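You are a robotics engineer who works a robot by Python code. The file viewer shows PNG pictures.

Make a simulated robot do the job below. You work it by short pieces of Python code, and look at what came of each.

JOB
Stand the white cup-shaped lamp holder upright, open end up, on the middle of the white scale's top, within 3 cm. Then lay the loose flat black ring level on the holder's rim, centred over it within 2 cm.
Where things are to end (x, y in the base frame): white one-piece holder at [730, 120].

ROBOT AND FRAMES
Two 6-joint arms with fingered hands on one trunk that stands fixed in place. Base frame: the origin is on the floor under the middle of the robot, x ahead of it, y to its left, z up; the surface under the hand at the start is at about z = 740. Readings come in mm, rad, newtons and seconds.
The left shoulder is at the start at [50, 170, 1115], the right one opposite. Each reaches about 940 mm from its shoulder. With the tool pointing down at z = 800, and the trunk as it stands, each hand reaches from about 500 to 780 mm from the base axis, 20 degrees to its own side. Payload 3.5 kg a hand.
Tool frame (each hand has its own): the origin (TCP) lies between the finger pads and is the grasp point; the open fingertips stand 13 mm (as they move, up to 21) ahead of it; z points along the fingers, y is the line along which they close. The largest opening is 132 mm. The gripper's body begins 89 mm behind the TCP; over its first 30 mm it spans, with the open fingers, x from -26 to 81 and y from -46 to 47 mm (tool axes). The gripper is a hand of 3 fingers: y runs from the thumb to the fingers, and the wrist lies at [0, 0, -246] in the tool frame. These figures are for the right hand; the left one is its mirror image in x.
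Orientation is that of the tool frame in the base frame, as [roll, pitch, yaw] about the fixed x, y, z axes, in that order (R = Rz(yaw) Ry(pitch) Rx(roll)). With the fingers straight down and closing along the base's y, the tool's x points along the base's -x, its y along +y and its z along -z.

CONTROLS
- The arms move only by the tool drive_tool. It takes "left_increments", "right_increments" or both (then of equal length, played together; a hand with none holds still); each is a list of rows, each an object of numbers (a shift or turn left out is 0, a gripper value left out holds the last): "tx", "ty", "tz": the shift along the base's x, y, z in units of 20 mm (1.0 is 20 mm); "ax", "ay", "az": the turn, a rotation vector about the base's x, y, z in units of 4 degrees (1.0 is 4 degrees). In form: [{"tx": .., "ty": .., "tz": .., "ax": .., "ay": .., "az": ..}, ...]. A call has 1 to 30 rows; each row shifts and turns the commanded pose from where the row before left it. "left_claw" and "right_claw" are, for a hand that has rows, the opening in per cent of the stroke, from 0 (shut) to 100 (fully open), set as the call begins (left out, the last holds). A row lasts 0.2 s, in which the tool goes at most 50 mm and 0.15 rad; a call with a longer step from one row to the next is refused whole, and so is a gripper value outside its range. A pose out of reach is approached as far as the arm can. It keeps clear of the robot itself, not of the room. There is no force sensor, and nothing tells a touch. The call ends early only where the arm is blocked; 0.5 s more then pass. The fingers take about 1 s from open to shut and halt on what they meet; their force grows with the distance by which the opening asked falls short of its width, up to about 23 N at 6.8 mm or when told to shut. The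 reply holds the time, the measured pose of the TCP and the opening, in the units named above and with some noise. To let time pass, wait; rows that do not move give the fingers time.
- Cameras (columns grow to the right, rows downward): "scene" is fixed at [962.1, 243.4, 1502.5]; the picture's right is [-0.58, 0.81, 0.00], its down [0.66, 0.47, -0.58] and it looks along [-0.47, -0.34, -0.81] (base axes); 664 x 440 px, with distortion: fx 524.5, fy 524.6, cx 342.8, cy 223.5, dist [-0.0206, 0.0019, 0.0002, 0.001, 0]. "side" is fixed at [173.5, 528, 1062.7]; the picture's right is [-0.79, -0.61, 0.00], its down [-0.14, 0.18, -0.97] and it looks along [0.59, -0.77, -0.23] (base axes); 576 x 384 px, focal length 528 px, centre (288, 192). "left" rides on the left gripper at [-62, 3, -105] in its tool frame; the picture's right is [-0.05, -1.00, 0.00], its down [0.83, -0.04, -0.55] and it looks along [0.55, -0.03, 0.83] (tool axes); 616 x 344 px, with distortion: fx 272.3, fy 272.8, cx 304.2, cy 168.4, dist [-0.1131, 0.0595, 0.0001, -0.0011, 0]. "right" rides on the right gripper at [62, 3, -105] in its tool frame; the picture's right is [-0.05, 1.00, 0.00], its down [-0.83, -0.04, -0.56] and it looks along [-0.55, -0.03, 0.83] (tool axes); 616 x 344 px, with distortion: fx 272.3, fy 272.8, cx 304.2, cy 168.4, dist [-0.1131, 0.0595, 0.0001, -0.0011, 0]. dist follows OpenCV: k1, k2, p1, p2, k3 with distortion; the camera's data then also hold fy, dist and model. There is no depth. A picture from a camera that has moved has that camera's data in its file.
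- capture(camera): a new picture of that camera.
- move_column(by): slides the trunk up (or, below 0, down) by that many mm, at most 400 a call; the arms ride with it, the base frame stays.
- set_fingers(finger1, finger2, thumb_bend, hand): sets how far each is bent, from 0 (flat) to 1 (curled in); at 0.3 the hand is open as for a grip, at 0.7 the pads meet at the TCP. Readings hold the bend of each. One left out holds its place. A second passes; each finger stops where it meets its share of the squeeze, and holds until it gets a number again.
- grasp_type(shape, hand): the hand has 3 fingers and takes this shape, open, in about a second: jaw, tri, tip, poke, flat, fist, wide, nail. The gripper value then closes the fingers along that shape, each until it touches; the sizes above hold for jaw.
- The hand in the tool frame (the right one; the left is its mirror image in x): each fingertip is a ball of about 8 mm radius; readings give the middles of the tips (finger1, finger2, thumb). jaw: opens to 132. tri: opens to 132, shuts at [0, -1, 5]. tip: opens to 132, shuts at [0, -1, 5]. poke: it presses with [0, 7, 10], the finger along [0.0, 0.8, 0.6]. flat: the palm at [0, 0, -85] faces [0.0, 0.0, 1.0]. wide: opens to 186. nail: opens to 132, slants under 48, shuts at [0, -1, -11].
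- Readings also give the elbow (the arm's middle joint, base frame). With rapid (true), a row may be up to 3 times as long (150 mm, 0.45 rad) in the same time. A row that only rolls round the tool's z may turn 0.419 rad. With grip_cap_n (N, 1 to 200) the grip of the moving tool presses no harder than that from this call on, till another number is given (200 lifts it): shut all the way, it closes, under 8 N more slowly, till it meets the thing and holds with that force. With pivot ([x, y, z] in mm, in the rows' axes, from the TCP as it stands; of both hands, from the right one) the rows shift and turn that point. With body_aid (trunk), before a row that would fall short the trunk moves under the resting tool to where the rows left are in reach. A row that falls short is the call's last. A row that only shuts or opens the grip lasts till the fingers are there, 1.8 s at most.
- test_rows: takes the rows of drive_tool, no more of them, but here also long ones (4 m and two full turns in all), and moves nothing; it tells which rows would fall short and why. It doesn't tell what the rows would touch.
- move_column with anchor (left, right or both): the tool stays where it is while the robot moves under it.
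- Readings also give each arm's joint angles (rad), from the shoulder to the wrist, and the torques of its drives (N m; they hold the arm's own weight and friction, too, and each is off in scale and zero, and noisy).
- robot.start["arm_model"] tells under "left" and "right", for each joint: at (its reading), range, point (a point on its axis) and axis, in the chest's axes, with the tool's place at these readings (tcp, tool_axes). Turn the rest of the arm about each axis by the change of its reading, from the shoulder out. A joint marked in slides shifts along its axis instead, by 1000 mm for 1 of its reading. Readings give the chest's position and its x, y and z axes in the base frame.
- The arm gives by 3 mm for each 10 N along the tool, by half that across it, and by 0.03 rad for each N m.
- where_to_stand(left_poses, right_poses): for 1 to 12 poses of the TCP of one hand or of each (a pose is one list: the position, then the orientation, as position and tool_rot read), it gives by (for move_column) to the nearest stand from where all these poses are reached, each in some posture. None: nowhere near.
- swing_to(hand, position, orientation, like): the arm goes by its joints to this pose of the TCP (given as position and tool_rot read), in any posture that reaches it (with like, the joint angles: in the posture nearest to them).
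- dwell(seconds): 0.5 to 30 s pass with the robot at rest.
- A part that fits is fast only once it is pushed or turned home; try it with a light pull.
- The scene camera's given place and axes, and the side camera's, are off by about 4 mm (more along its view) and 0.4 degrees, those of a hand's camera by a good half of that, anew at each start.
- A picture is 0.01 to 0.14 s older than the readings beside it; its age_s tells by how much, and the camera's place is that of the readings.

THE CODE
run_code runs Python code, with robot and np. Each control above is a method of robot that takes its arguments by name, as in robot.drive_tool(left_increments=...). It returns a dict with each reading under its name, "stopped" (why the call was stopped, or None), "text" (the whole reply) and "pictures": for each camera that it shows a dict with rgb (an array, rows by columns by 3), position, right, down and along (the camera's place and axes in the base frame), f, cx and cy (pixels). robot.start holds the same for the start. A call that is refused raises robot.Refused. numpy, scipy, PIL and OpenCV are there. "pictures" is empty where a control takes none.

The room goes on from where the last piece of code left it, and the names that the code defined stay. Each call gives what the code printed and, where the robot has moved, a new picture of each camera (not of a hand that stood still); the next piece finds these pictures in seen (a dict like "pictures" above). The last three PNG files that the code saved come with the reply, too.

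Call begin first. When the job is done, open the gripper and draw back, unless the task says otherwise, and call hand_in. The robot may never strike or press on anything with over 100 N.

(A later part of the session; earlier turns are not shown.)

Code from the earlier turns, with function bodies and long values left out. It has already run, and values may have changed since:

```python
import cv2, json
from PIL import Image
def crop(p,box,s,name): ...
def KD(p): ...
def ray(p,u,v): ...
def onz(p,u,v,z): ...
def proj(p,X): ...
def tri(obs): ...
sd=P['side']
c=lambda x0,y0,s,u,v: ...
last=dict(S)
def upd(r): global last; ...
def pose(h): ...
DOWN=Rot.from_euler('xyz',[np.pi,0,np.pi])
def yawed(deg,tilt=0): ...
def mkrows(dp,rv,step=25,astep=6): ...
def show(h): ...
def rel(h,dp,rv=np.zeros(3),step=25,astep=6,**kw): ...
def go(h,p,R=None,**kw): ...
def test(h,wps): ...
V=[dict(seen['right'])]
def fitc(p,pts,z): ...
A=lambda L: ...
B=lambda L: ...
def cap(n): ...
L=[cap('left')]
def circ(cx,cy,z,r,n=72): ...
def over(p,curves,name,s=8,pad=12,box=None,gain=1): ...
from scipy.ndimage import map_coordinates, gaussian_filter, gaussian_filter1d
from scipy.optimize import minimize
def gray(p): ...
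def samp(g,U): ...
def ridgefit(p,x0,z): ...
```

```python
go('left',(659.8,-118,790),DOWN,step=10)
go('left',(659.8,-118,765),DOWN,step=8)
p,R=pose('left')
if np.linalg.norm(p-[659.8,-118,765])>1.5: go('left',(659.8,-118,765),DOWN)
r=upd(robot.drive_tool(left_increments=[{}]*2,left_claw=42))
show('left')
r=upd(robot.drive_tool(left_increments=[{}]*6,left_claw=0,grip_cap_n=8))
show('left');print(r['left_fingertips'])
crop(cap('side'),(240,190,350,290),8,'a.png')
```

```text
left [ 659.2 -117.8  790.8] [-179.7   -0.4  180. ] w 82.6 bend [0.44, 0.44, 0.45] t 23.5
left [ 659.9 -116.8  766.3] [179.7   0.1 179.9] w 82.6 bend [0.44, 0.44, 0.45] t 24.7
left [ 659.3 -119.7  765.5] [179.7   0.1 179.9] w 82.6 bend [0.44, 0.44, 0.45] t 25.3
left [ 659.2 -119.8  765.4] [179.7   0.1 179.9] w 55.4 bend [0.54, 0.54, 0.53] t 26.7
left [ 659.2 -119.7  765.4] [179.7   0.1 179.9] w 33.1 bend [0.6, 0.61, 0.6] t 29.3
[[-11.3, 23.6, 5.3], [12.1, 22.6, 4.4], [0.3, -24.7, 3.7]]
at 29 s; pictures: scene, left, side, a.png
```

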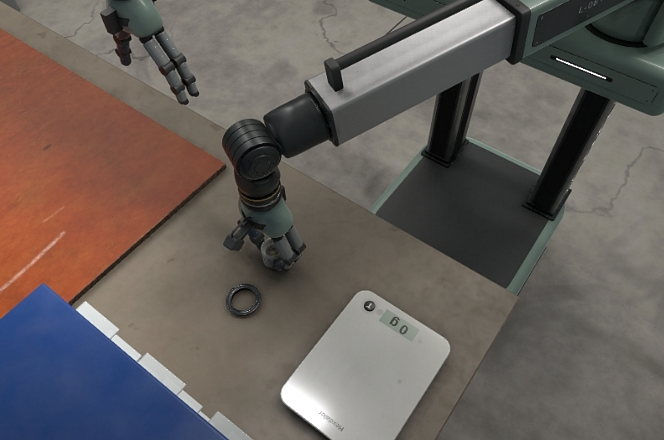

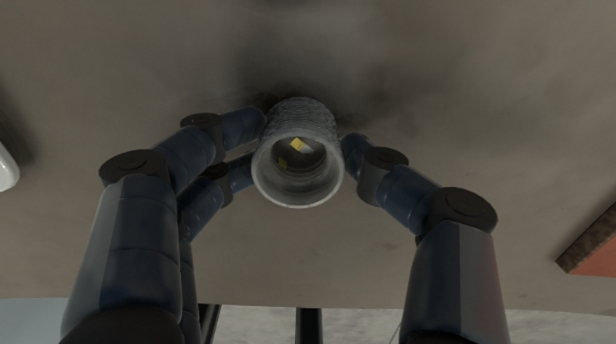

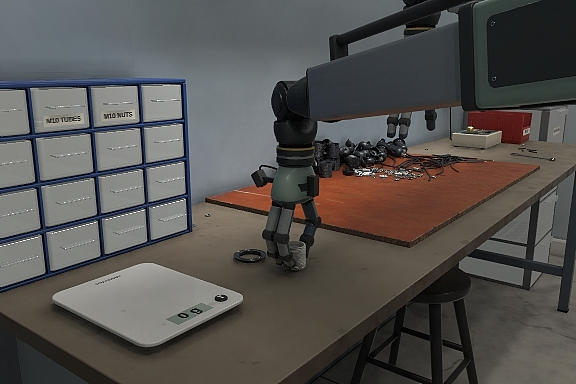

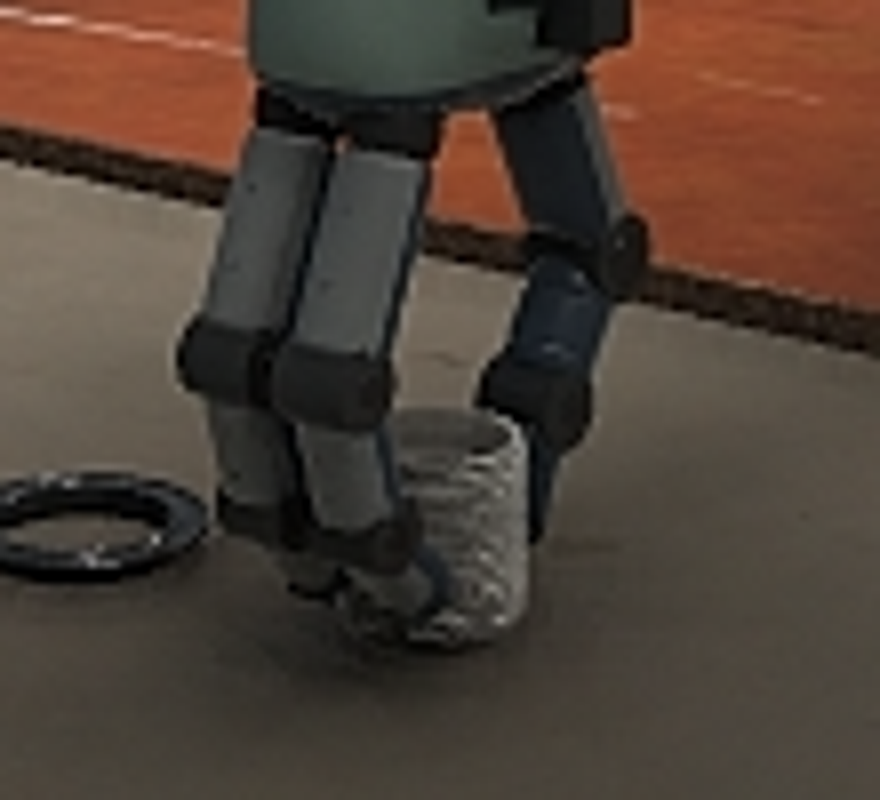

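```python
G0=cap('left'); pG,RG=pose('left')
rel('left',(0,0,15),step=5)
rel('left',(0,0,55),step=12)
G1=cap('left'); p1,R1=pose('left')
a=ridgefit(G0,(659.5,-119,18),778);b=ridgefit(G1,(659.5,-119,18),778+p1[2]-pG[2])
print(a,a[:2]-pG[:2],b,b[:2]-p1[:2])
crop(cap('side'),(240,150,350,290),7,'a.png')
```

```text
left [ 661.1 -119.1  779.4] [179.7   0.1 179.9] w 33.0 bend [0.6, 0.61, 0.6] t 30.4
left [ 659.2 -120.1  835.4] [179.9   0.1 179.9] w 32.7 bend [0.6, 0.61, 0.6] t 31.8
[ 657.71 -117.5    18.11] [-1.49  2.2 ] [ 662.31 -117.44   17.35] [3.11 2.66]
at 32 s; pictures: scene, left, side, a.png
```

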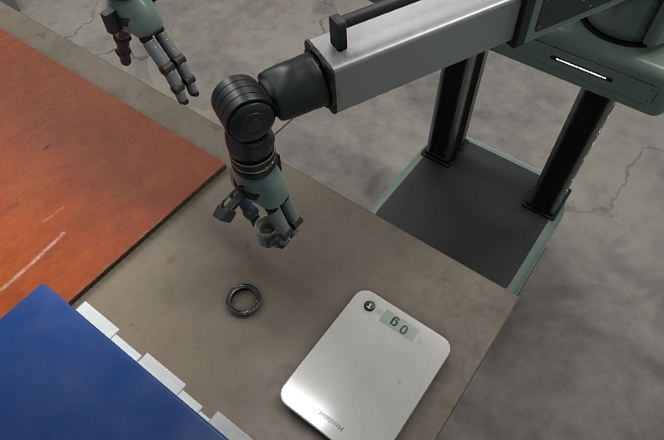

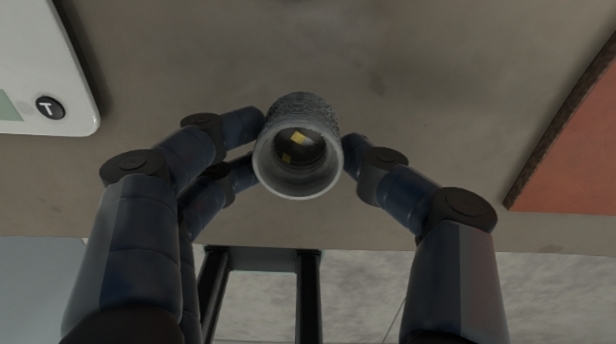

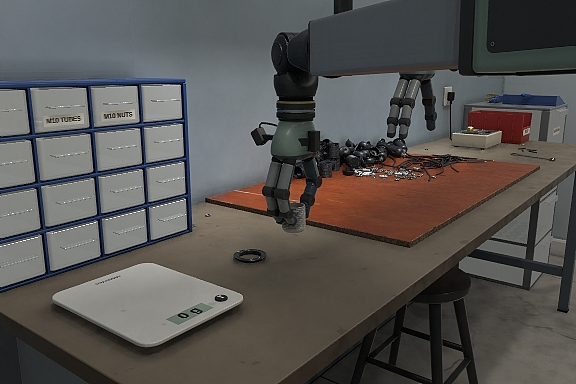

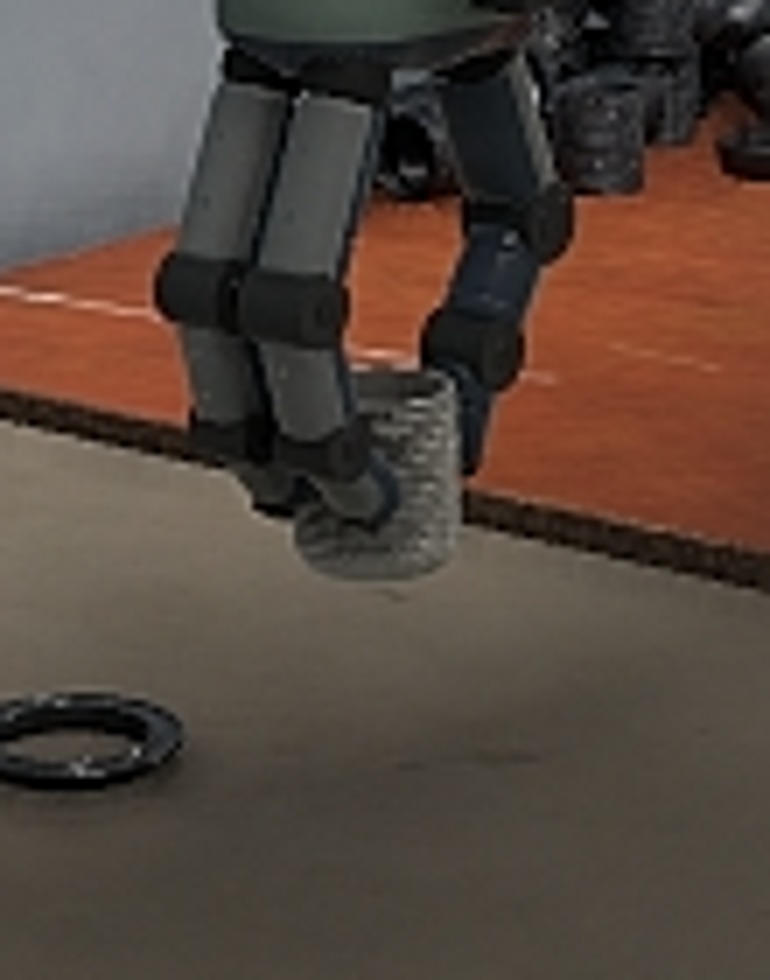

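```python
G2=cap('left')
def cr(p,box,s,gain=1):
    im=Image.fromarray(np.clip(p['rgb']*float(gain),0,255).astype(np.uint8)).crop(box);return np.array(im.resize((im.width*s,im.height*s),Image.BICUBIC))
rel('left',(70.3,238,0),step=20)
G3=cap('left')
Image.fromarray(np.hstack([cr(p,(235,80,360,220),4,1.6) for p in (G0,G1,G3)])).save('a.png')
crop(cap('side'),(90,170,210,320),7,'b.png')
crop(cap('scene'),(320,290,440,420),7,'c.png')
```

```text
left [729.5 117.6 835.2] [179.9  -0.1 179.9] w 32.7 bend [0.6, 0.61, 0.6] t 34.9
at 35 s; pictures: scene, left, side, a.png, b.png, c.png
```

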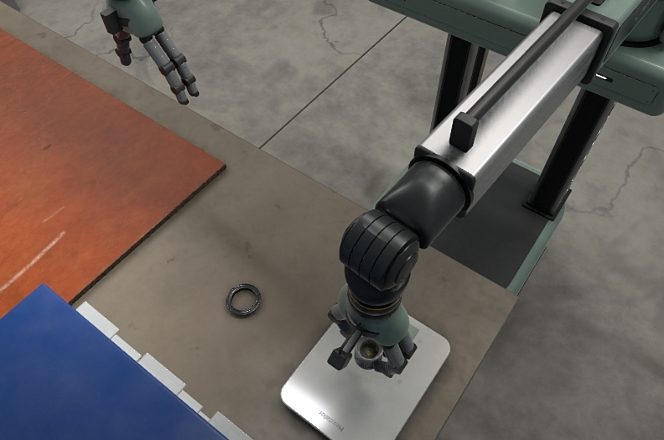

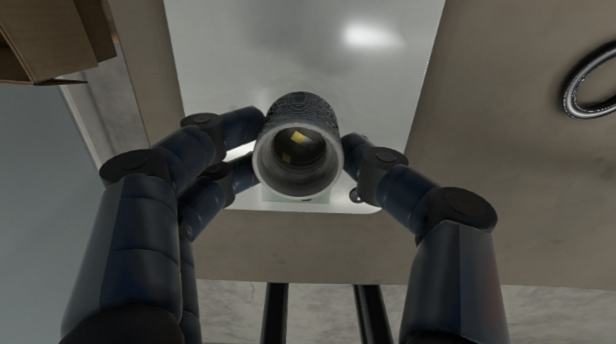

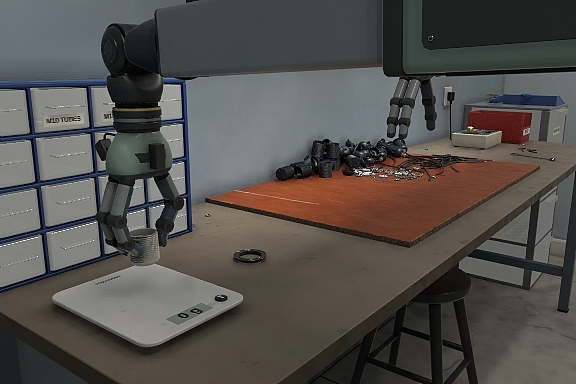

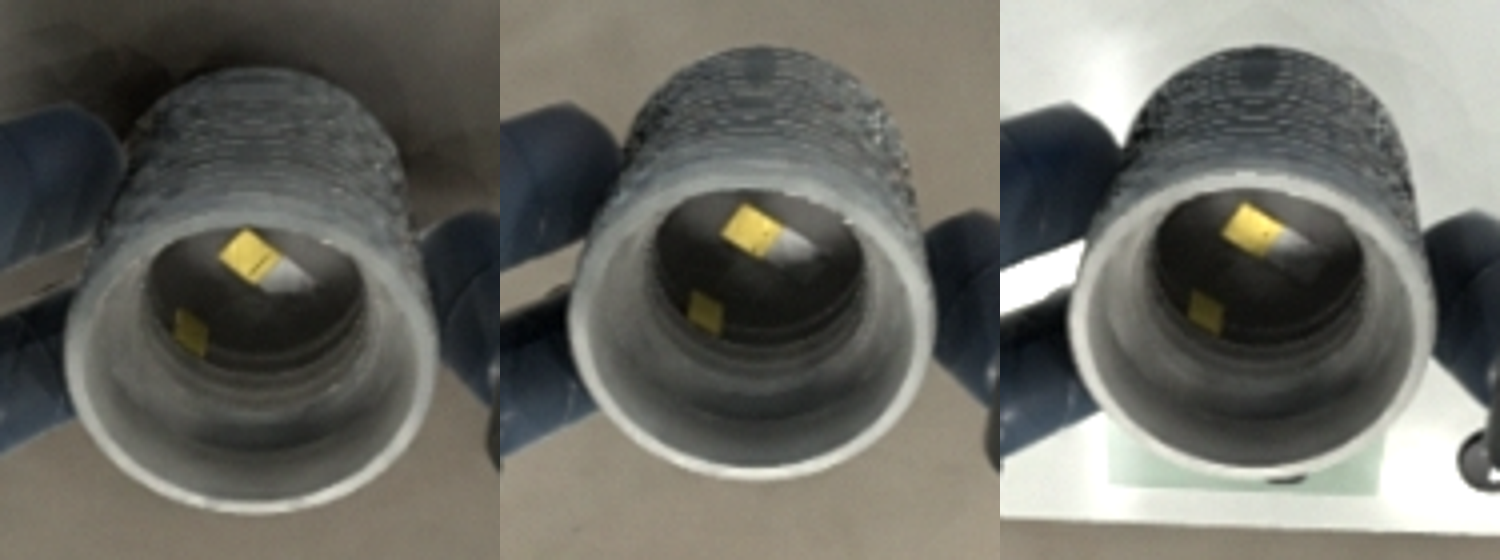

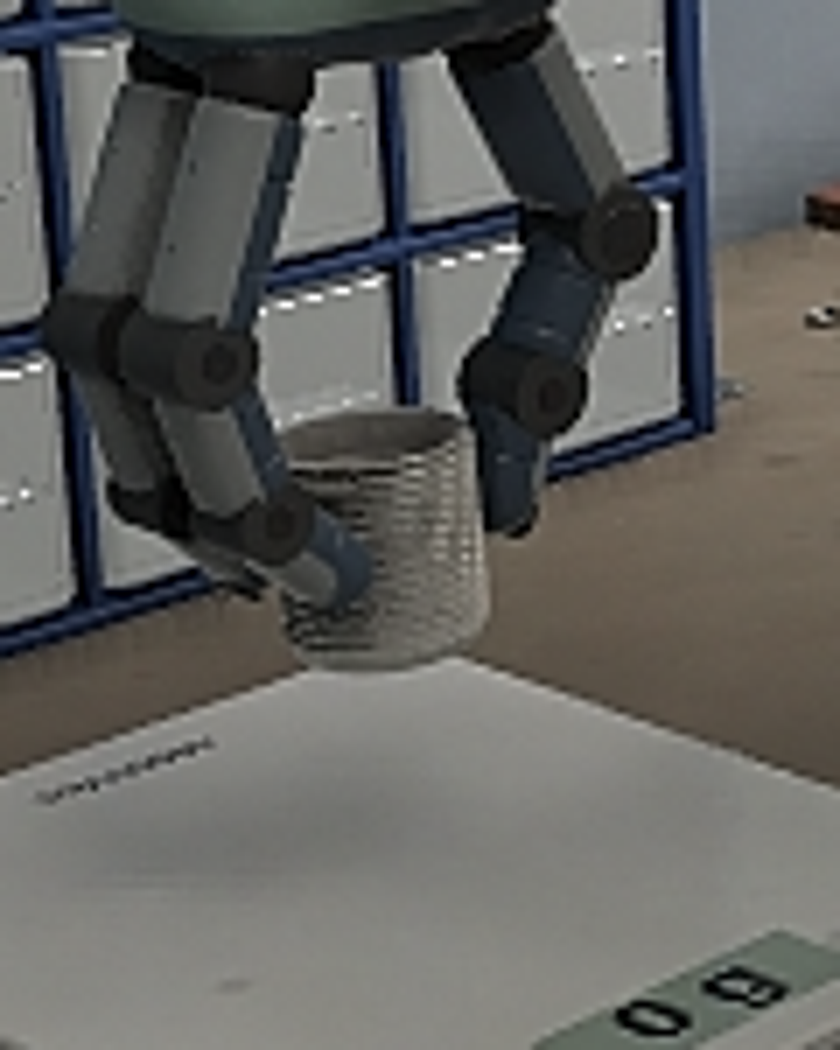

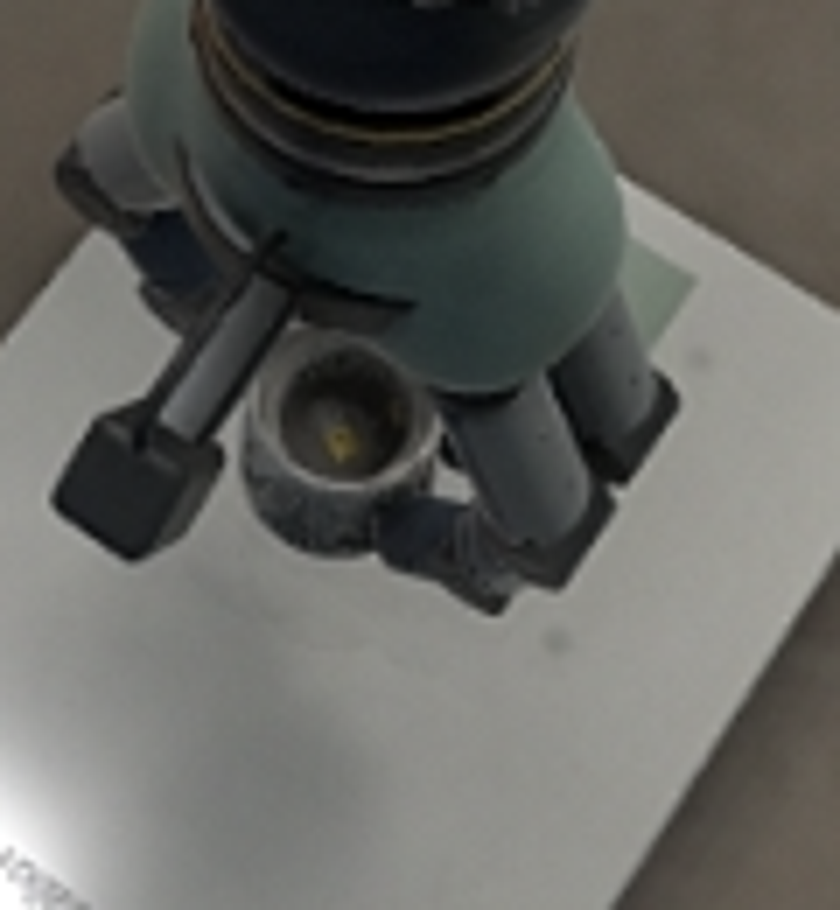

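```python
print('button',tri([(V[0],507,57.5),(V[1],564,73.5),(L[0],111.5,79)]))
Image.fromarray(np.vstack([cr(V[0],(456,10,616,100),6,1.5),cr(L[0],(0,30,160,120),6,1.5)])).save('a.png')
for z in (843,845,847,849):
    print(z,ridgefit(G3,(730+(z-845)*.6,120,18),z))
sdp=cap('side')
over(sdp,[circ(730.5,120,845,19.5),circ(730.5,120,807,19.5)],'b.png',s=10)
over(sd,[circ(659.8,-117.2,778,19.5),circ(659.8,-117.2,740,19.5)],'c.png',s=10)
```

```text
button (array([643.4 ,  68.78, 753.57]), [np.float64(1.2), np.float64(0.3), np.float64(1.5)])
843 [729.29 119.36  18.19]
845 [730.6  119.38  17.81]
847 [731.9  119.4   17.44]
849 [733.21 119.42  17.06]
b.png (115, 219, 172, 281) 10
c.png (270, 231, 319, 286) 10
at 35 s; pictures: a.png, b.png, c.png
```

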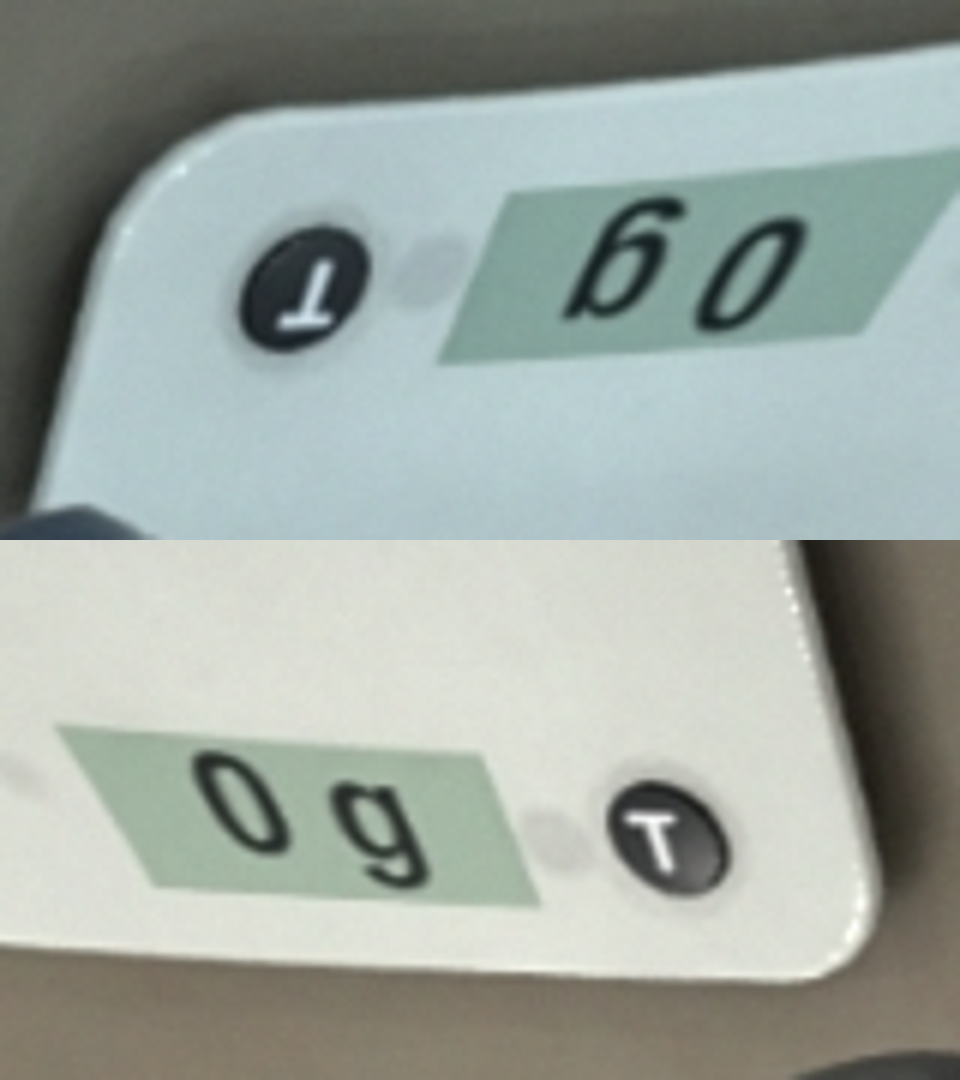

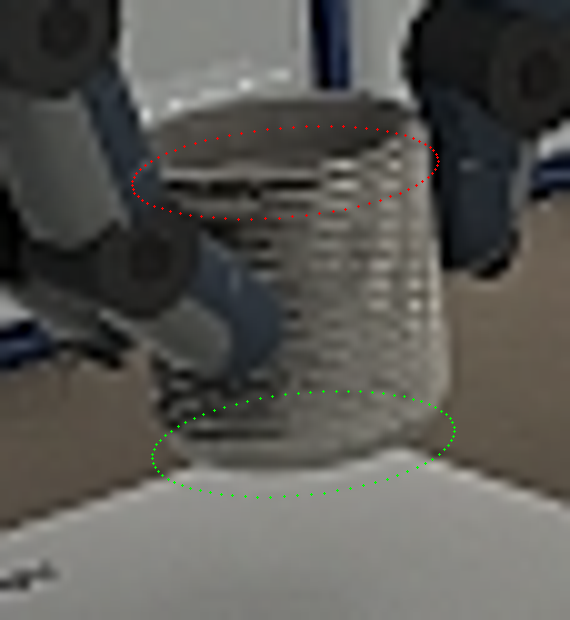

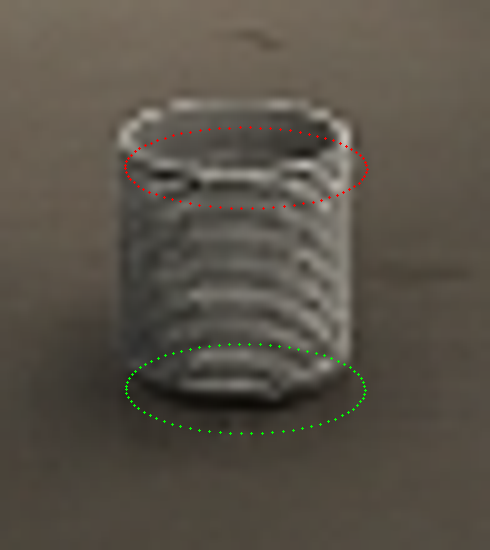

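```python
for (a,b) in [((437,365),(481,755)),((511,193),(541,907)),((862,333),(54,724))]:
    print(tri([(V[0],*c(456,10,6,*a)),(L[0],*c(0,30,6,b[0],b[1]-540))]))
print('edges',onz(G3,165,0,753),onz(G3,183,110,753),onz(G3,444,0,753),onz(G3,408,150,753),onz(G3,300,212,753),onz(V[0],445,217,753))
rel('left',(0,0.5,-35),step=10)
rel('left',(0,0,-14),step=4)
def sidecrop(name='b.png'): crop(cap('side'),(100,230,250,335),7,name)
sidecrop()
```

```text
(array([655.35,  92.84, 754.71]), [np.float64(0.8), np.float64(0.8)])
(array([631.42,  93.51, 754.11]), [np.float64(0.9), np.float64(0.9)])
(array([655.18, 153.49, 754.21]), [np.float64(0.9), np.float64(0.9)])
edges [784.74 203.61 753.  ] [714.05 205.15 753.  ] [793.77  35.36 753.  ] [689.25  31.37 753.  ] [618.56 114.8  753.  ] [840.96  59.17 753.  ]
left [729.7 118.5 798.3] [179.9  -0.1 179.9] w 32.7 bend [0.6, 0.61, 0.6] t 36.2
left [730.  120.1 785.3] [179.7   0.1 179.9] w 33.4 bend [0.61, 0.62, 0.6] t 37.9
at 38 s; pictures: scene, left, side, b.png
```

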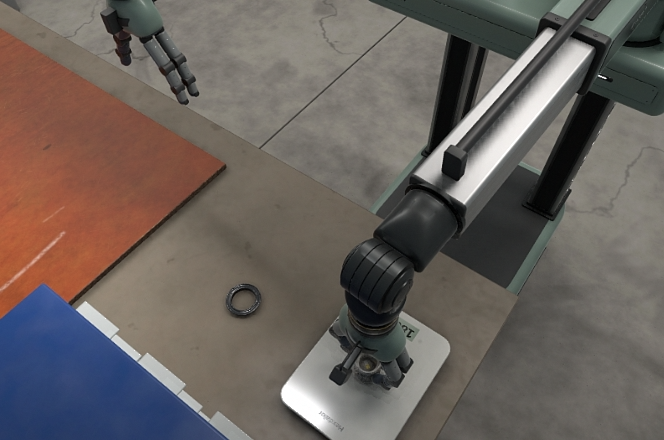

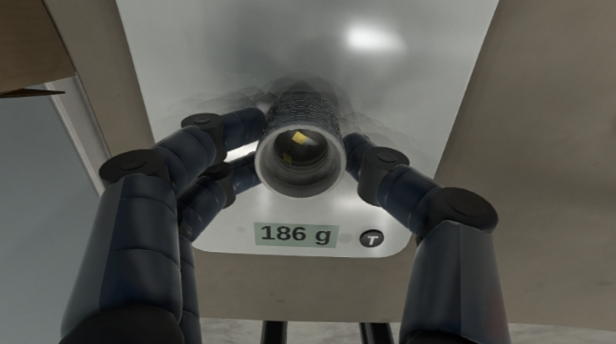

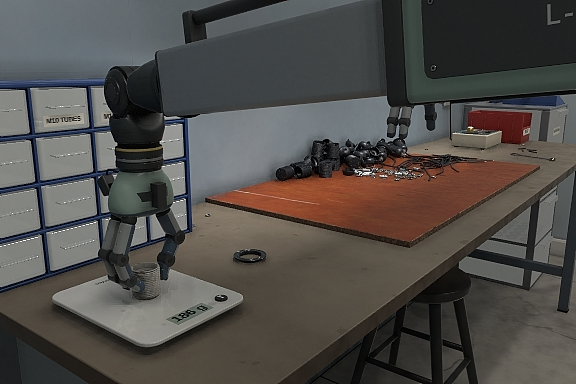

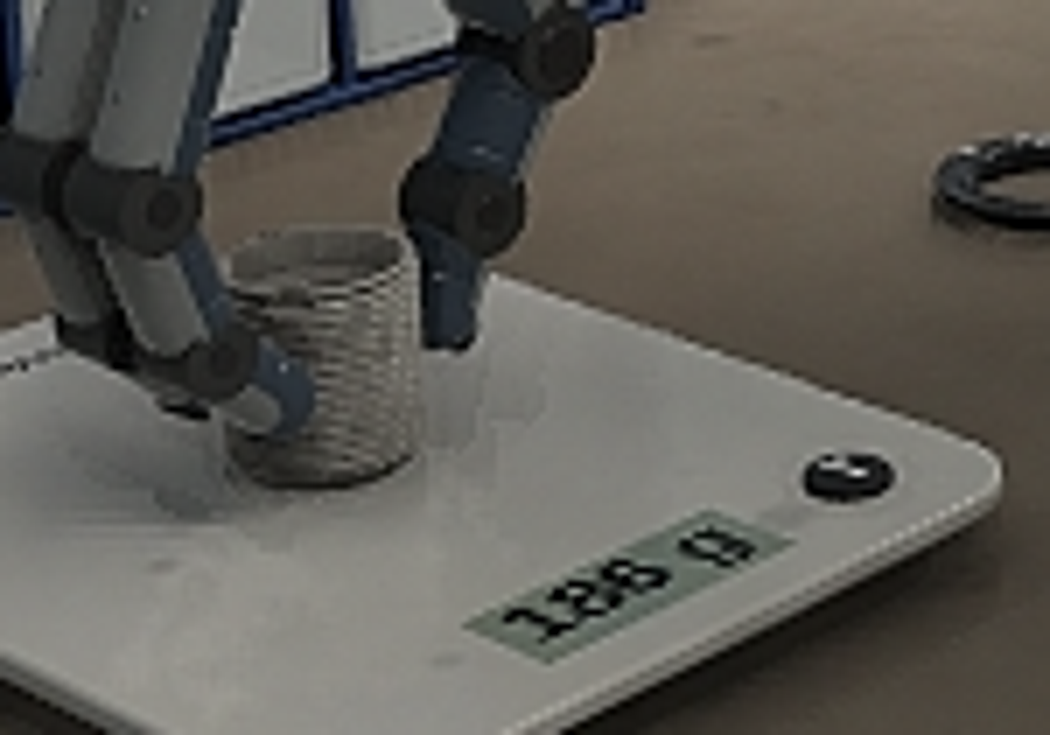

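```python
for w in (30,40,60):
    r=upd(robot.drive_tool(left_increments=[{}]*3,left_claw=w)); show('left')
H=[cap('left')]
rel('left',(0,0,30),step=8);H.append(cap('left'))
rel('left',(0,0,50),step=15);H.append(cap('left'))
for z in (791,794,797):
    print(z,[ridgefit(p,(730+(z-794)*.5,120,18),z) for p in H])
sidecrop()
```

```text
left [728.6 118.7 784.6] [179.9   0.1 179.9] w 40.1 bend [0.58, 0.59, 0.58] t 39.6
left [730.  118.1 784.8] [179.9   0.1 179.9] w 52.9 bend [0.54, 0.54, 0.54] t 40.6
left [730.  118.1 784.8] [179.9   0.1 179.9] w 77.7 bend [0.46, 0.46, 0.47] t 41.8
left [729.9 117.4 813.8] [179.9   0.1 179.9] w 77.7 bend [0.46, 0.46, 0.47] t 43.1
left [729.2 118.7 866. ] [179.9   0.1 179.9] w 77.7 bend [0.46, 0.46, 0.47] t 44.5
791 [array([725.62, 119.89,  18.81]), array([727.54, 119.17,  18.82]), array([727.73, 119.85,  18.34])]
794 [array([727.6 , 119.94,  18.26]), array([729.  , 119.25,  18.43]), array([728.77, 119.87,  18.04])]
797 [array([729.59, 119.97,  17.7 ]), array([730.44, 119.38,  18.07]), array([729.82, 119.89,  17.73])]
at 45 s; pictures: scene, left, side, b.png
```

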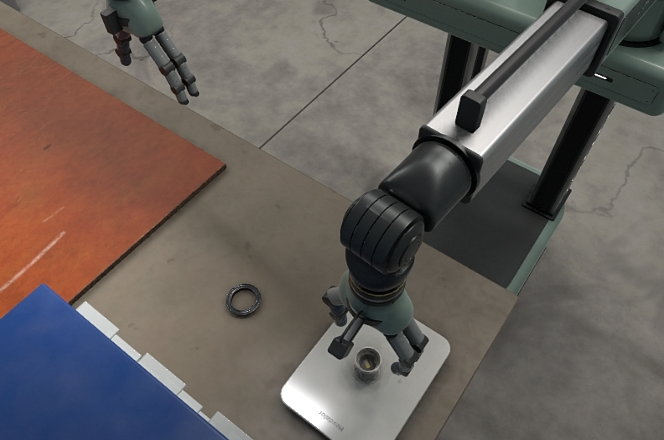

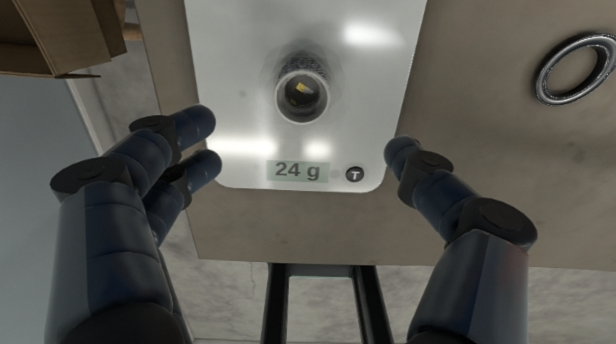

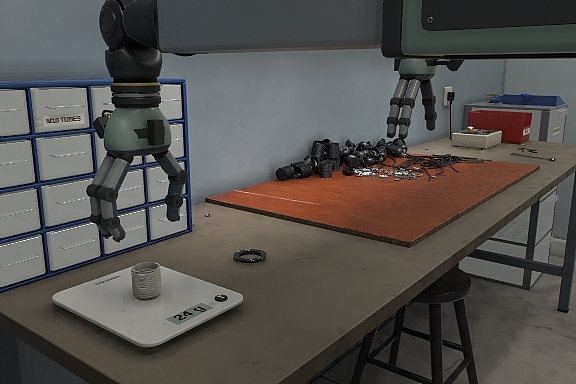

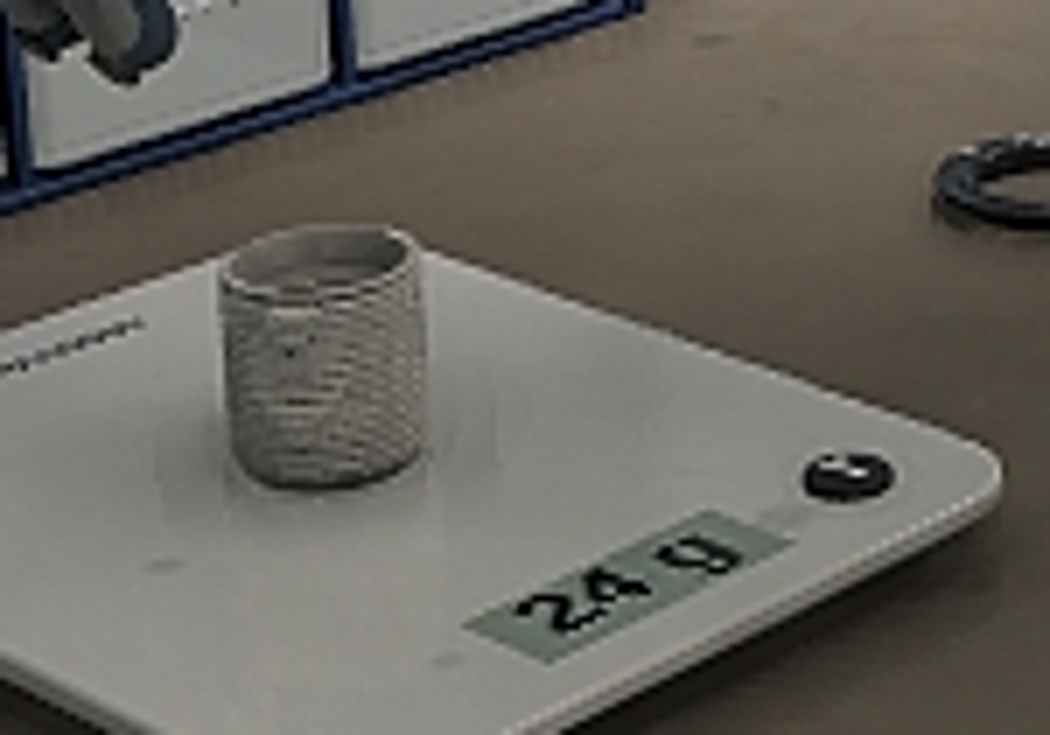

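```python
Hs=dict(side=cap('side'),scene=cap('scene'))
rel('left',(0,0,50))
rel('left',(-25,-140,0))
LR=[cap('left')]
over(LR[0],[circ(747,-109,746,28.2),circ(747,-109,746,19.4),circ(747,-109,739,28.2)],'a.png',s=10,gain=1.5)
over(H[2],[circ(747,-109,746,28.2),circ(747,-109,746,19.4),circ(747,-109,739,28.2)],'b.png',s=8,gain=1.5)
over(V[1],[circ(747,-109,746,28.2),circ(747,-109,746,19.4),circ(747,-109,739,28.2),circ(747,-109,739,19.4)],'c.png',s=10,gain=2)
```

```text
left [729.7 119.8 916.2] [179.9   0.1 179.9] w 77.7 bend [0.46, 0.46, 0.47] t 45.5
left [704.1 -20.5 916.1] [179.7   0.1 179.9] w 77.7 bend [0.46, 0.46, 0.47] t 47.2
a.png (357, -24, 445, 69) 10
b.png (518, 23, 636, 121) 8
c.png (271, 151, 358, 229) 10
at 47 s; pictures: scene, left, side, a.png, b.png, c.png
```

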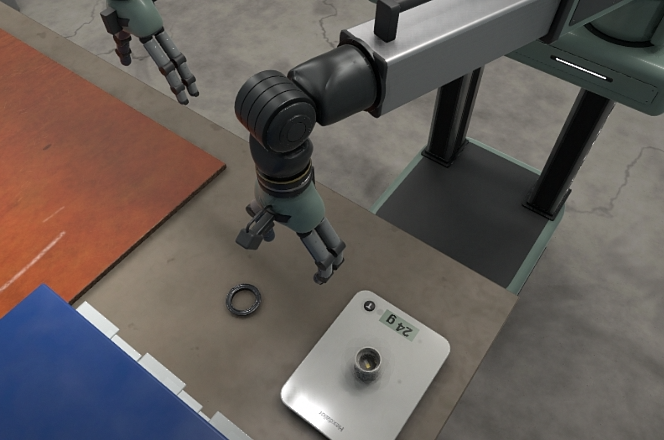

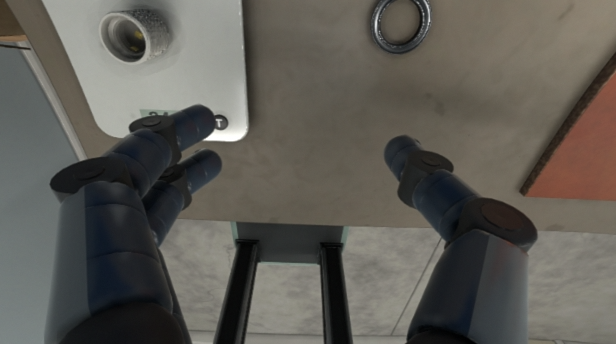

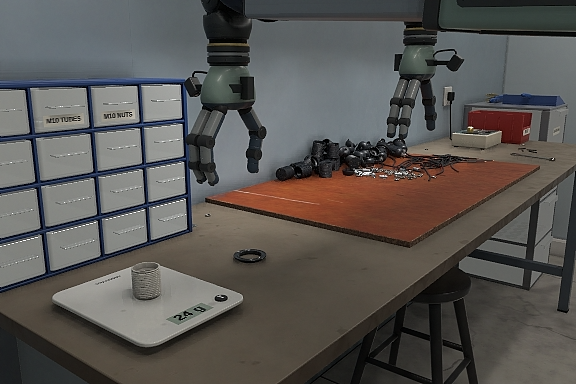

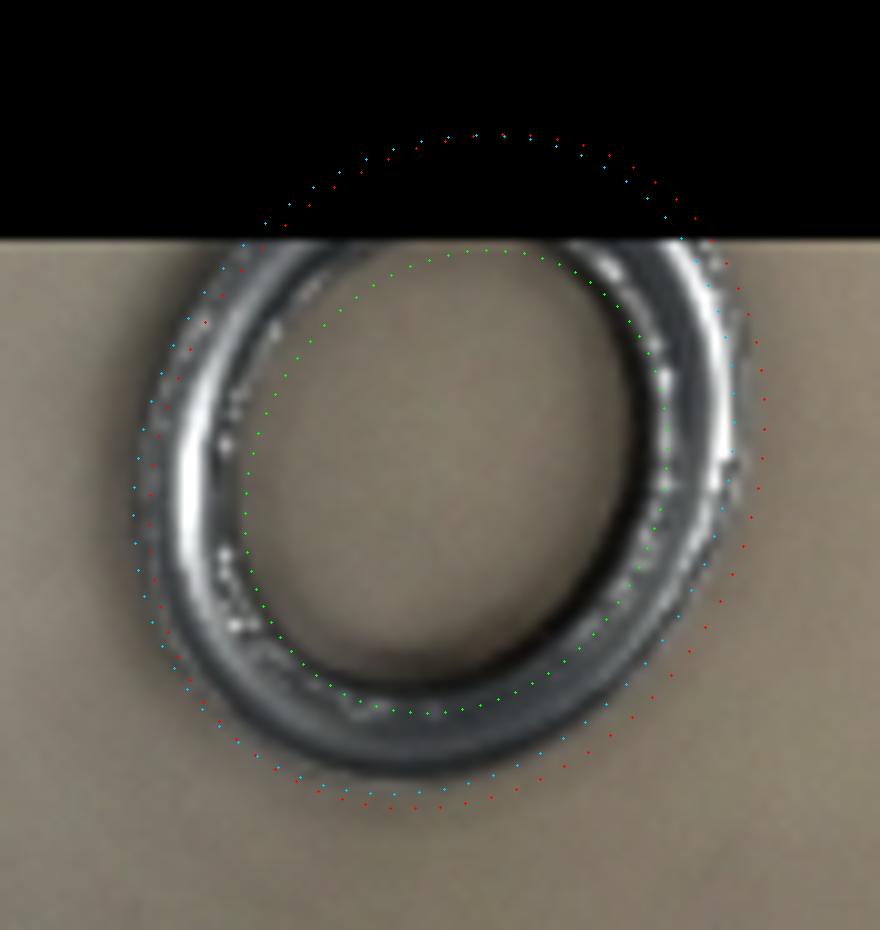

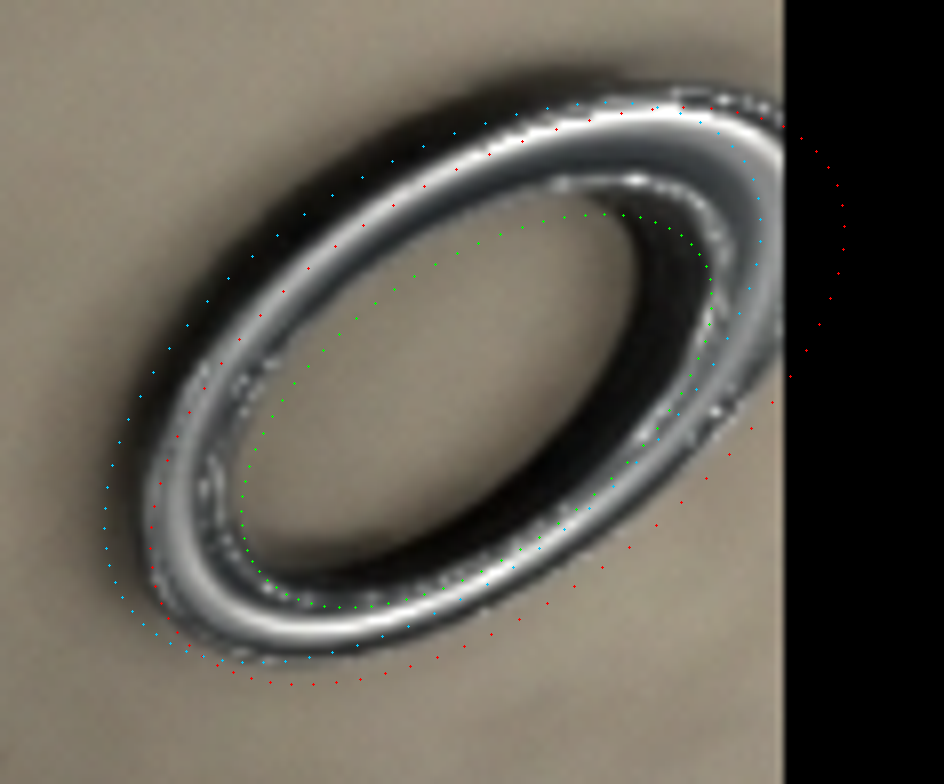

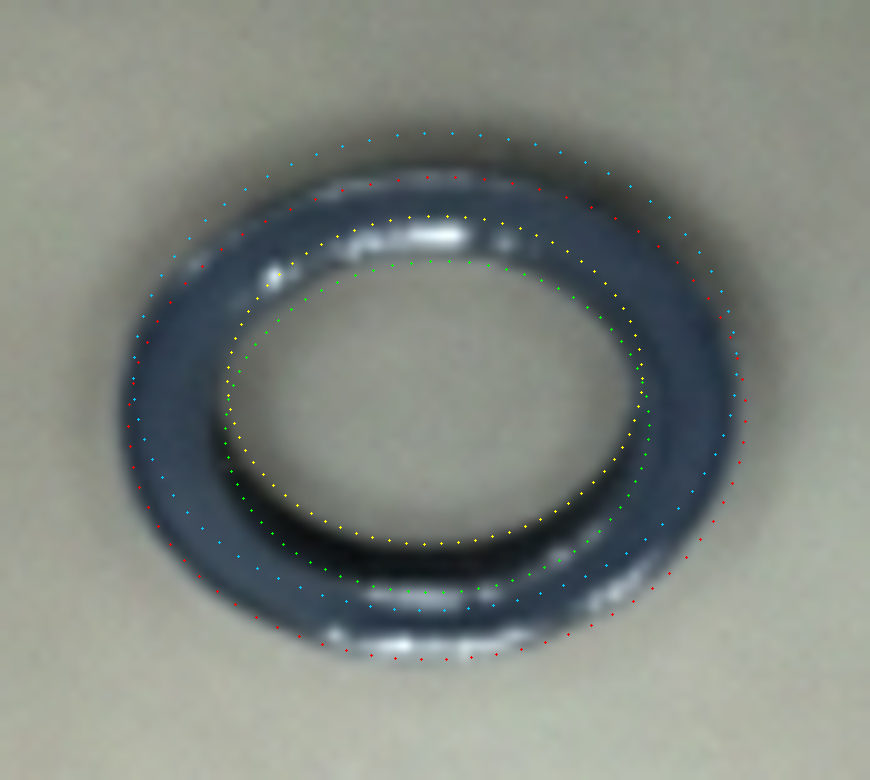

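```python
go('left',(620,300,1010),DOWN)
rel('right',(0,0,40))
r=upd(robot.move_column(by=-70)); show('left');show('right');print(r['chest position'])
T2=yawed(0,-2.2)
print(T2.apply([0,0,1]))
test('right',[((700,-109,860),T2),((748,-109,810),None),((748,-109,750),None),((748,-109,790),None),((660,-90,790),None),((660,-90,750),None)])
test('left',[((660,-90,860),DOWN),((660,-90,750),None),((660,-90,850),None),((730,120,850),None),((730,120,800),None)])
```

```text
left [ 620.2  299.8 1009.1] [-179.6    0.4 -179.9] w 77.7 bend [0.46, 0.46, 0.47] t 50.5
right [ 590.2 -403.   988.8] [-180.     0.1  180. ] w 132.1 bend [0.3, 0.3, 0.3] t 51.4
left [621.5 299.4 941. ] [-179.6    0.3 -180. ] w 77.7 bend [0.46, 0.46, 0.47] t 52.8
right [ 593.1 -402.7  920.7] [-180.     0.1  180. ] w 132.1 bend [0.3, 0.3, 0.3] t 52.8
[1.1, -0.2, 1045.4]
[ 0.04  0.   -1.  ]
every row is in reach
right fingertips at the last pose, as now bent (base frame): [[646.0, -16.0, 743.0], [670.0, -16.0, 744.0], [658.0, -165.0, 744.0]]
every row is in reach
left fingertips at the last pose, as now bent (base frame): [[741.0, 168.0, 794.0], [717.0, 167.0, 794.0], [729.0, 72.0, 795.0]]
at 53 s; pictures: scene, right, left, side
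```

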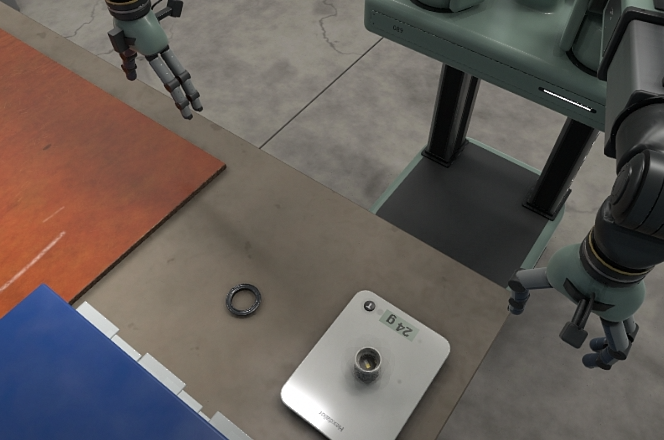

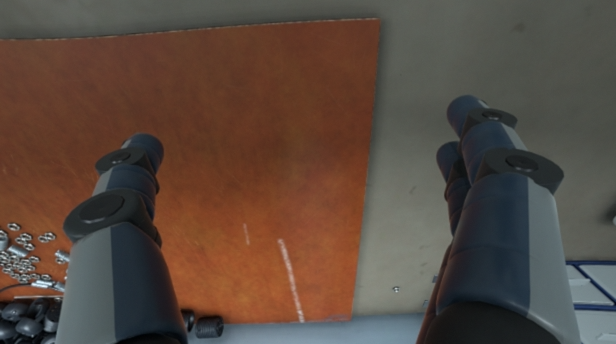

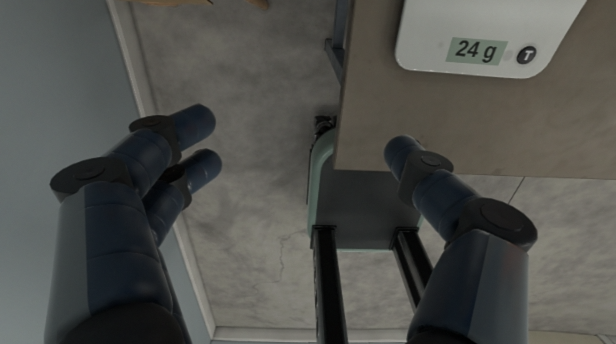

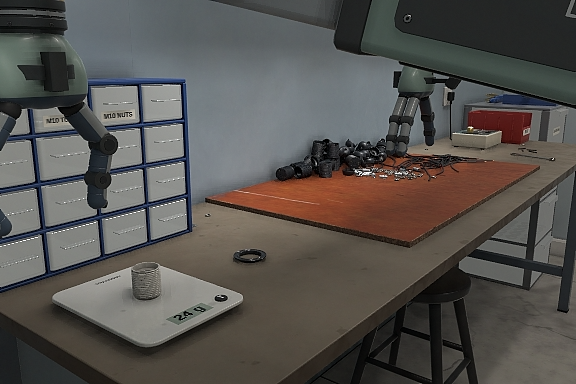

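```python
go('right',(700,-109,880),T2,right_claw=58)
go('right',(747,-110,810),T2,step=15)
RR=[cap('right')]
rel('right',(0,0,-35),step=10)
RR.append(cap('right'));print(last['right_fingertips'])
for i,p in enumerate(RR):
    over(p,[circ(747.5,-109.3,746,28.2),circ(747.5,-109.3,746,19.4),circ(747.5,-109.3,739,19.4)],'l%d.png'%i,s=7,gain=2)
crop(cap('side'),(200,190,310,280),9,'b.png')
```

```text
right [ 695.5 -107.8  880.3] [179.7   1.6 180. ] w 76.7 bend [0.47, 0.47, 0.47] t 55.9
right [ 749.8 -110.9  808.1] [-179.6    2.2  180. ] w 76.7 bend [0.47, 0.47, 0.47] t 57.6
right [ 749.3 -110.6  774.2] [-179.6    2.3  180. ] w 76.7 bend [0.47, 0.47, 0.47] t 59.0
[[11.8, 45.4, 4.5], [-12.4, 46.2, 5.6], [-0.5, -47.5, 4.2]]
l0.png (250, 37, 363, 147) 7
l1.png (237, 54, 370, 178) 7
at 59 s; pictures: scene, right, side, l0.png, l1.png, b.png
```

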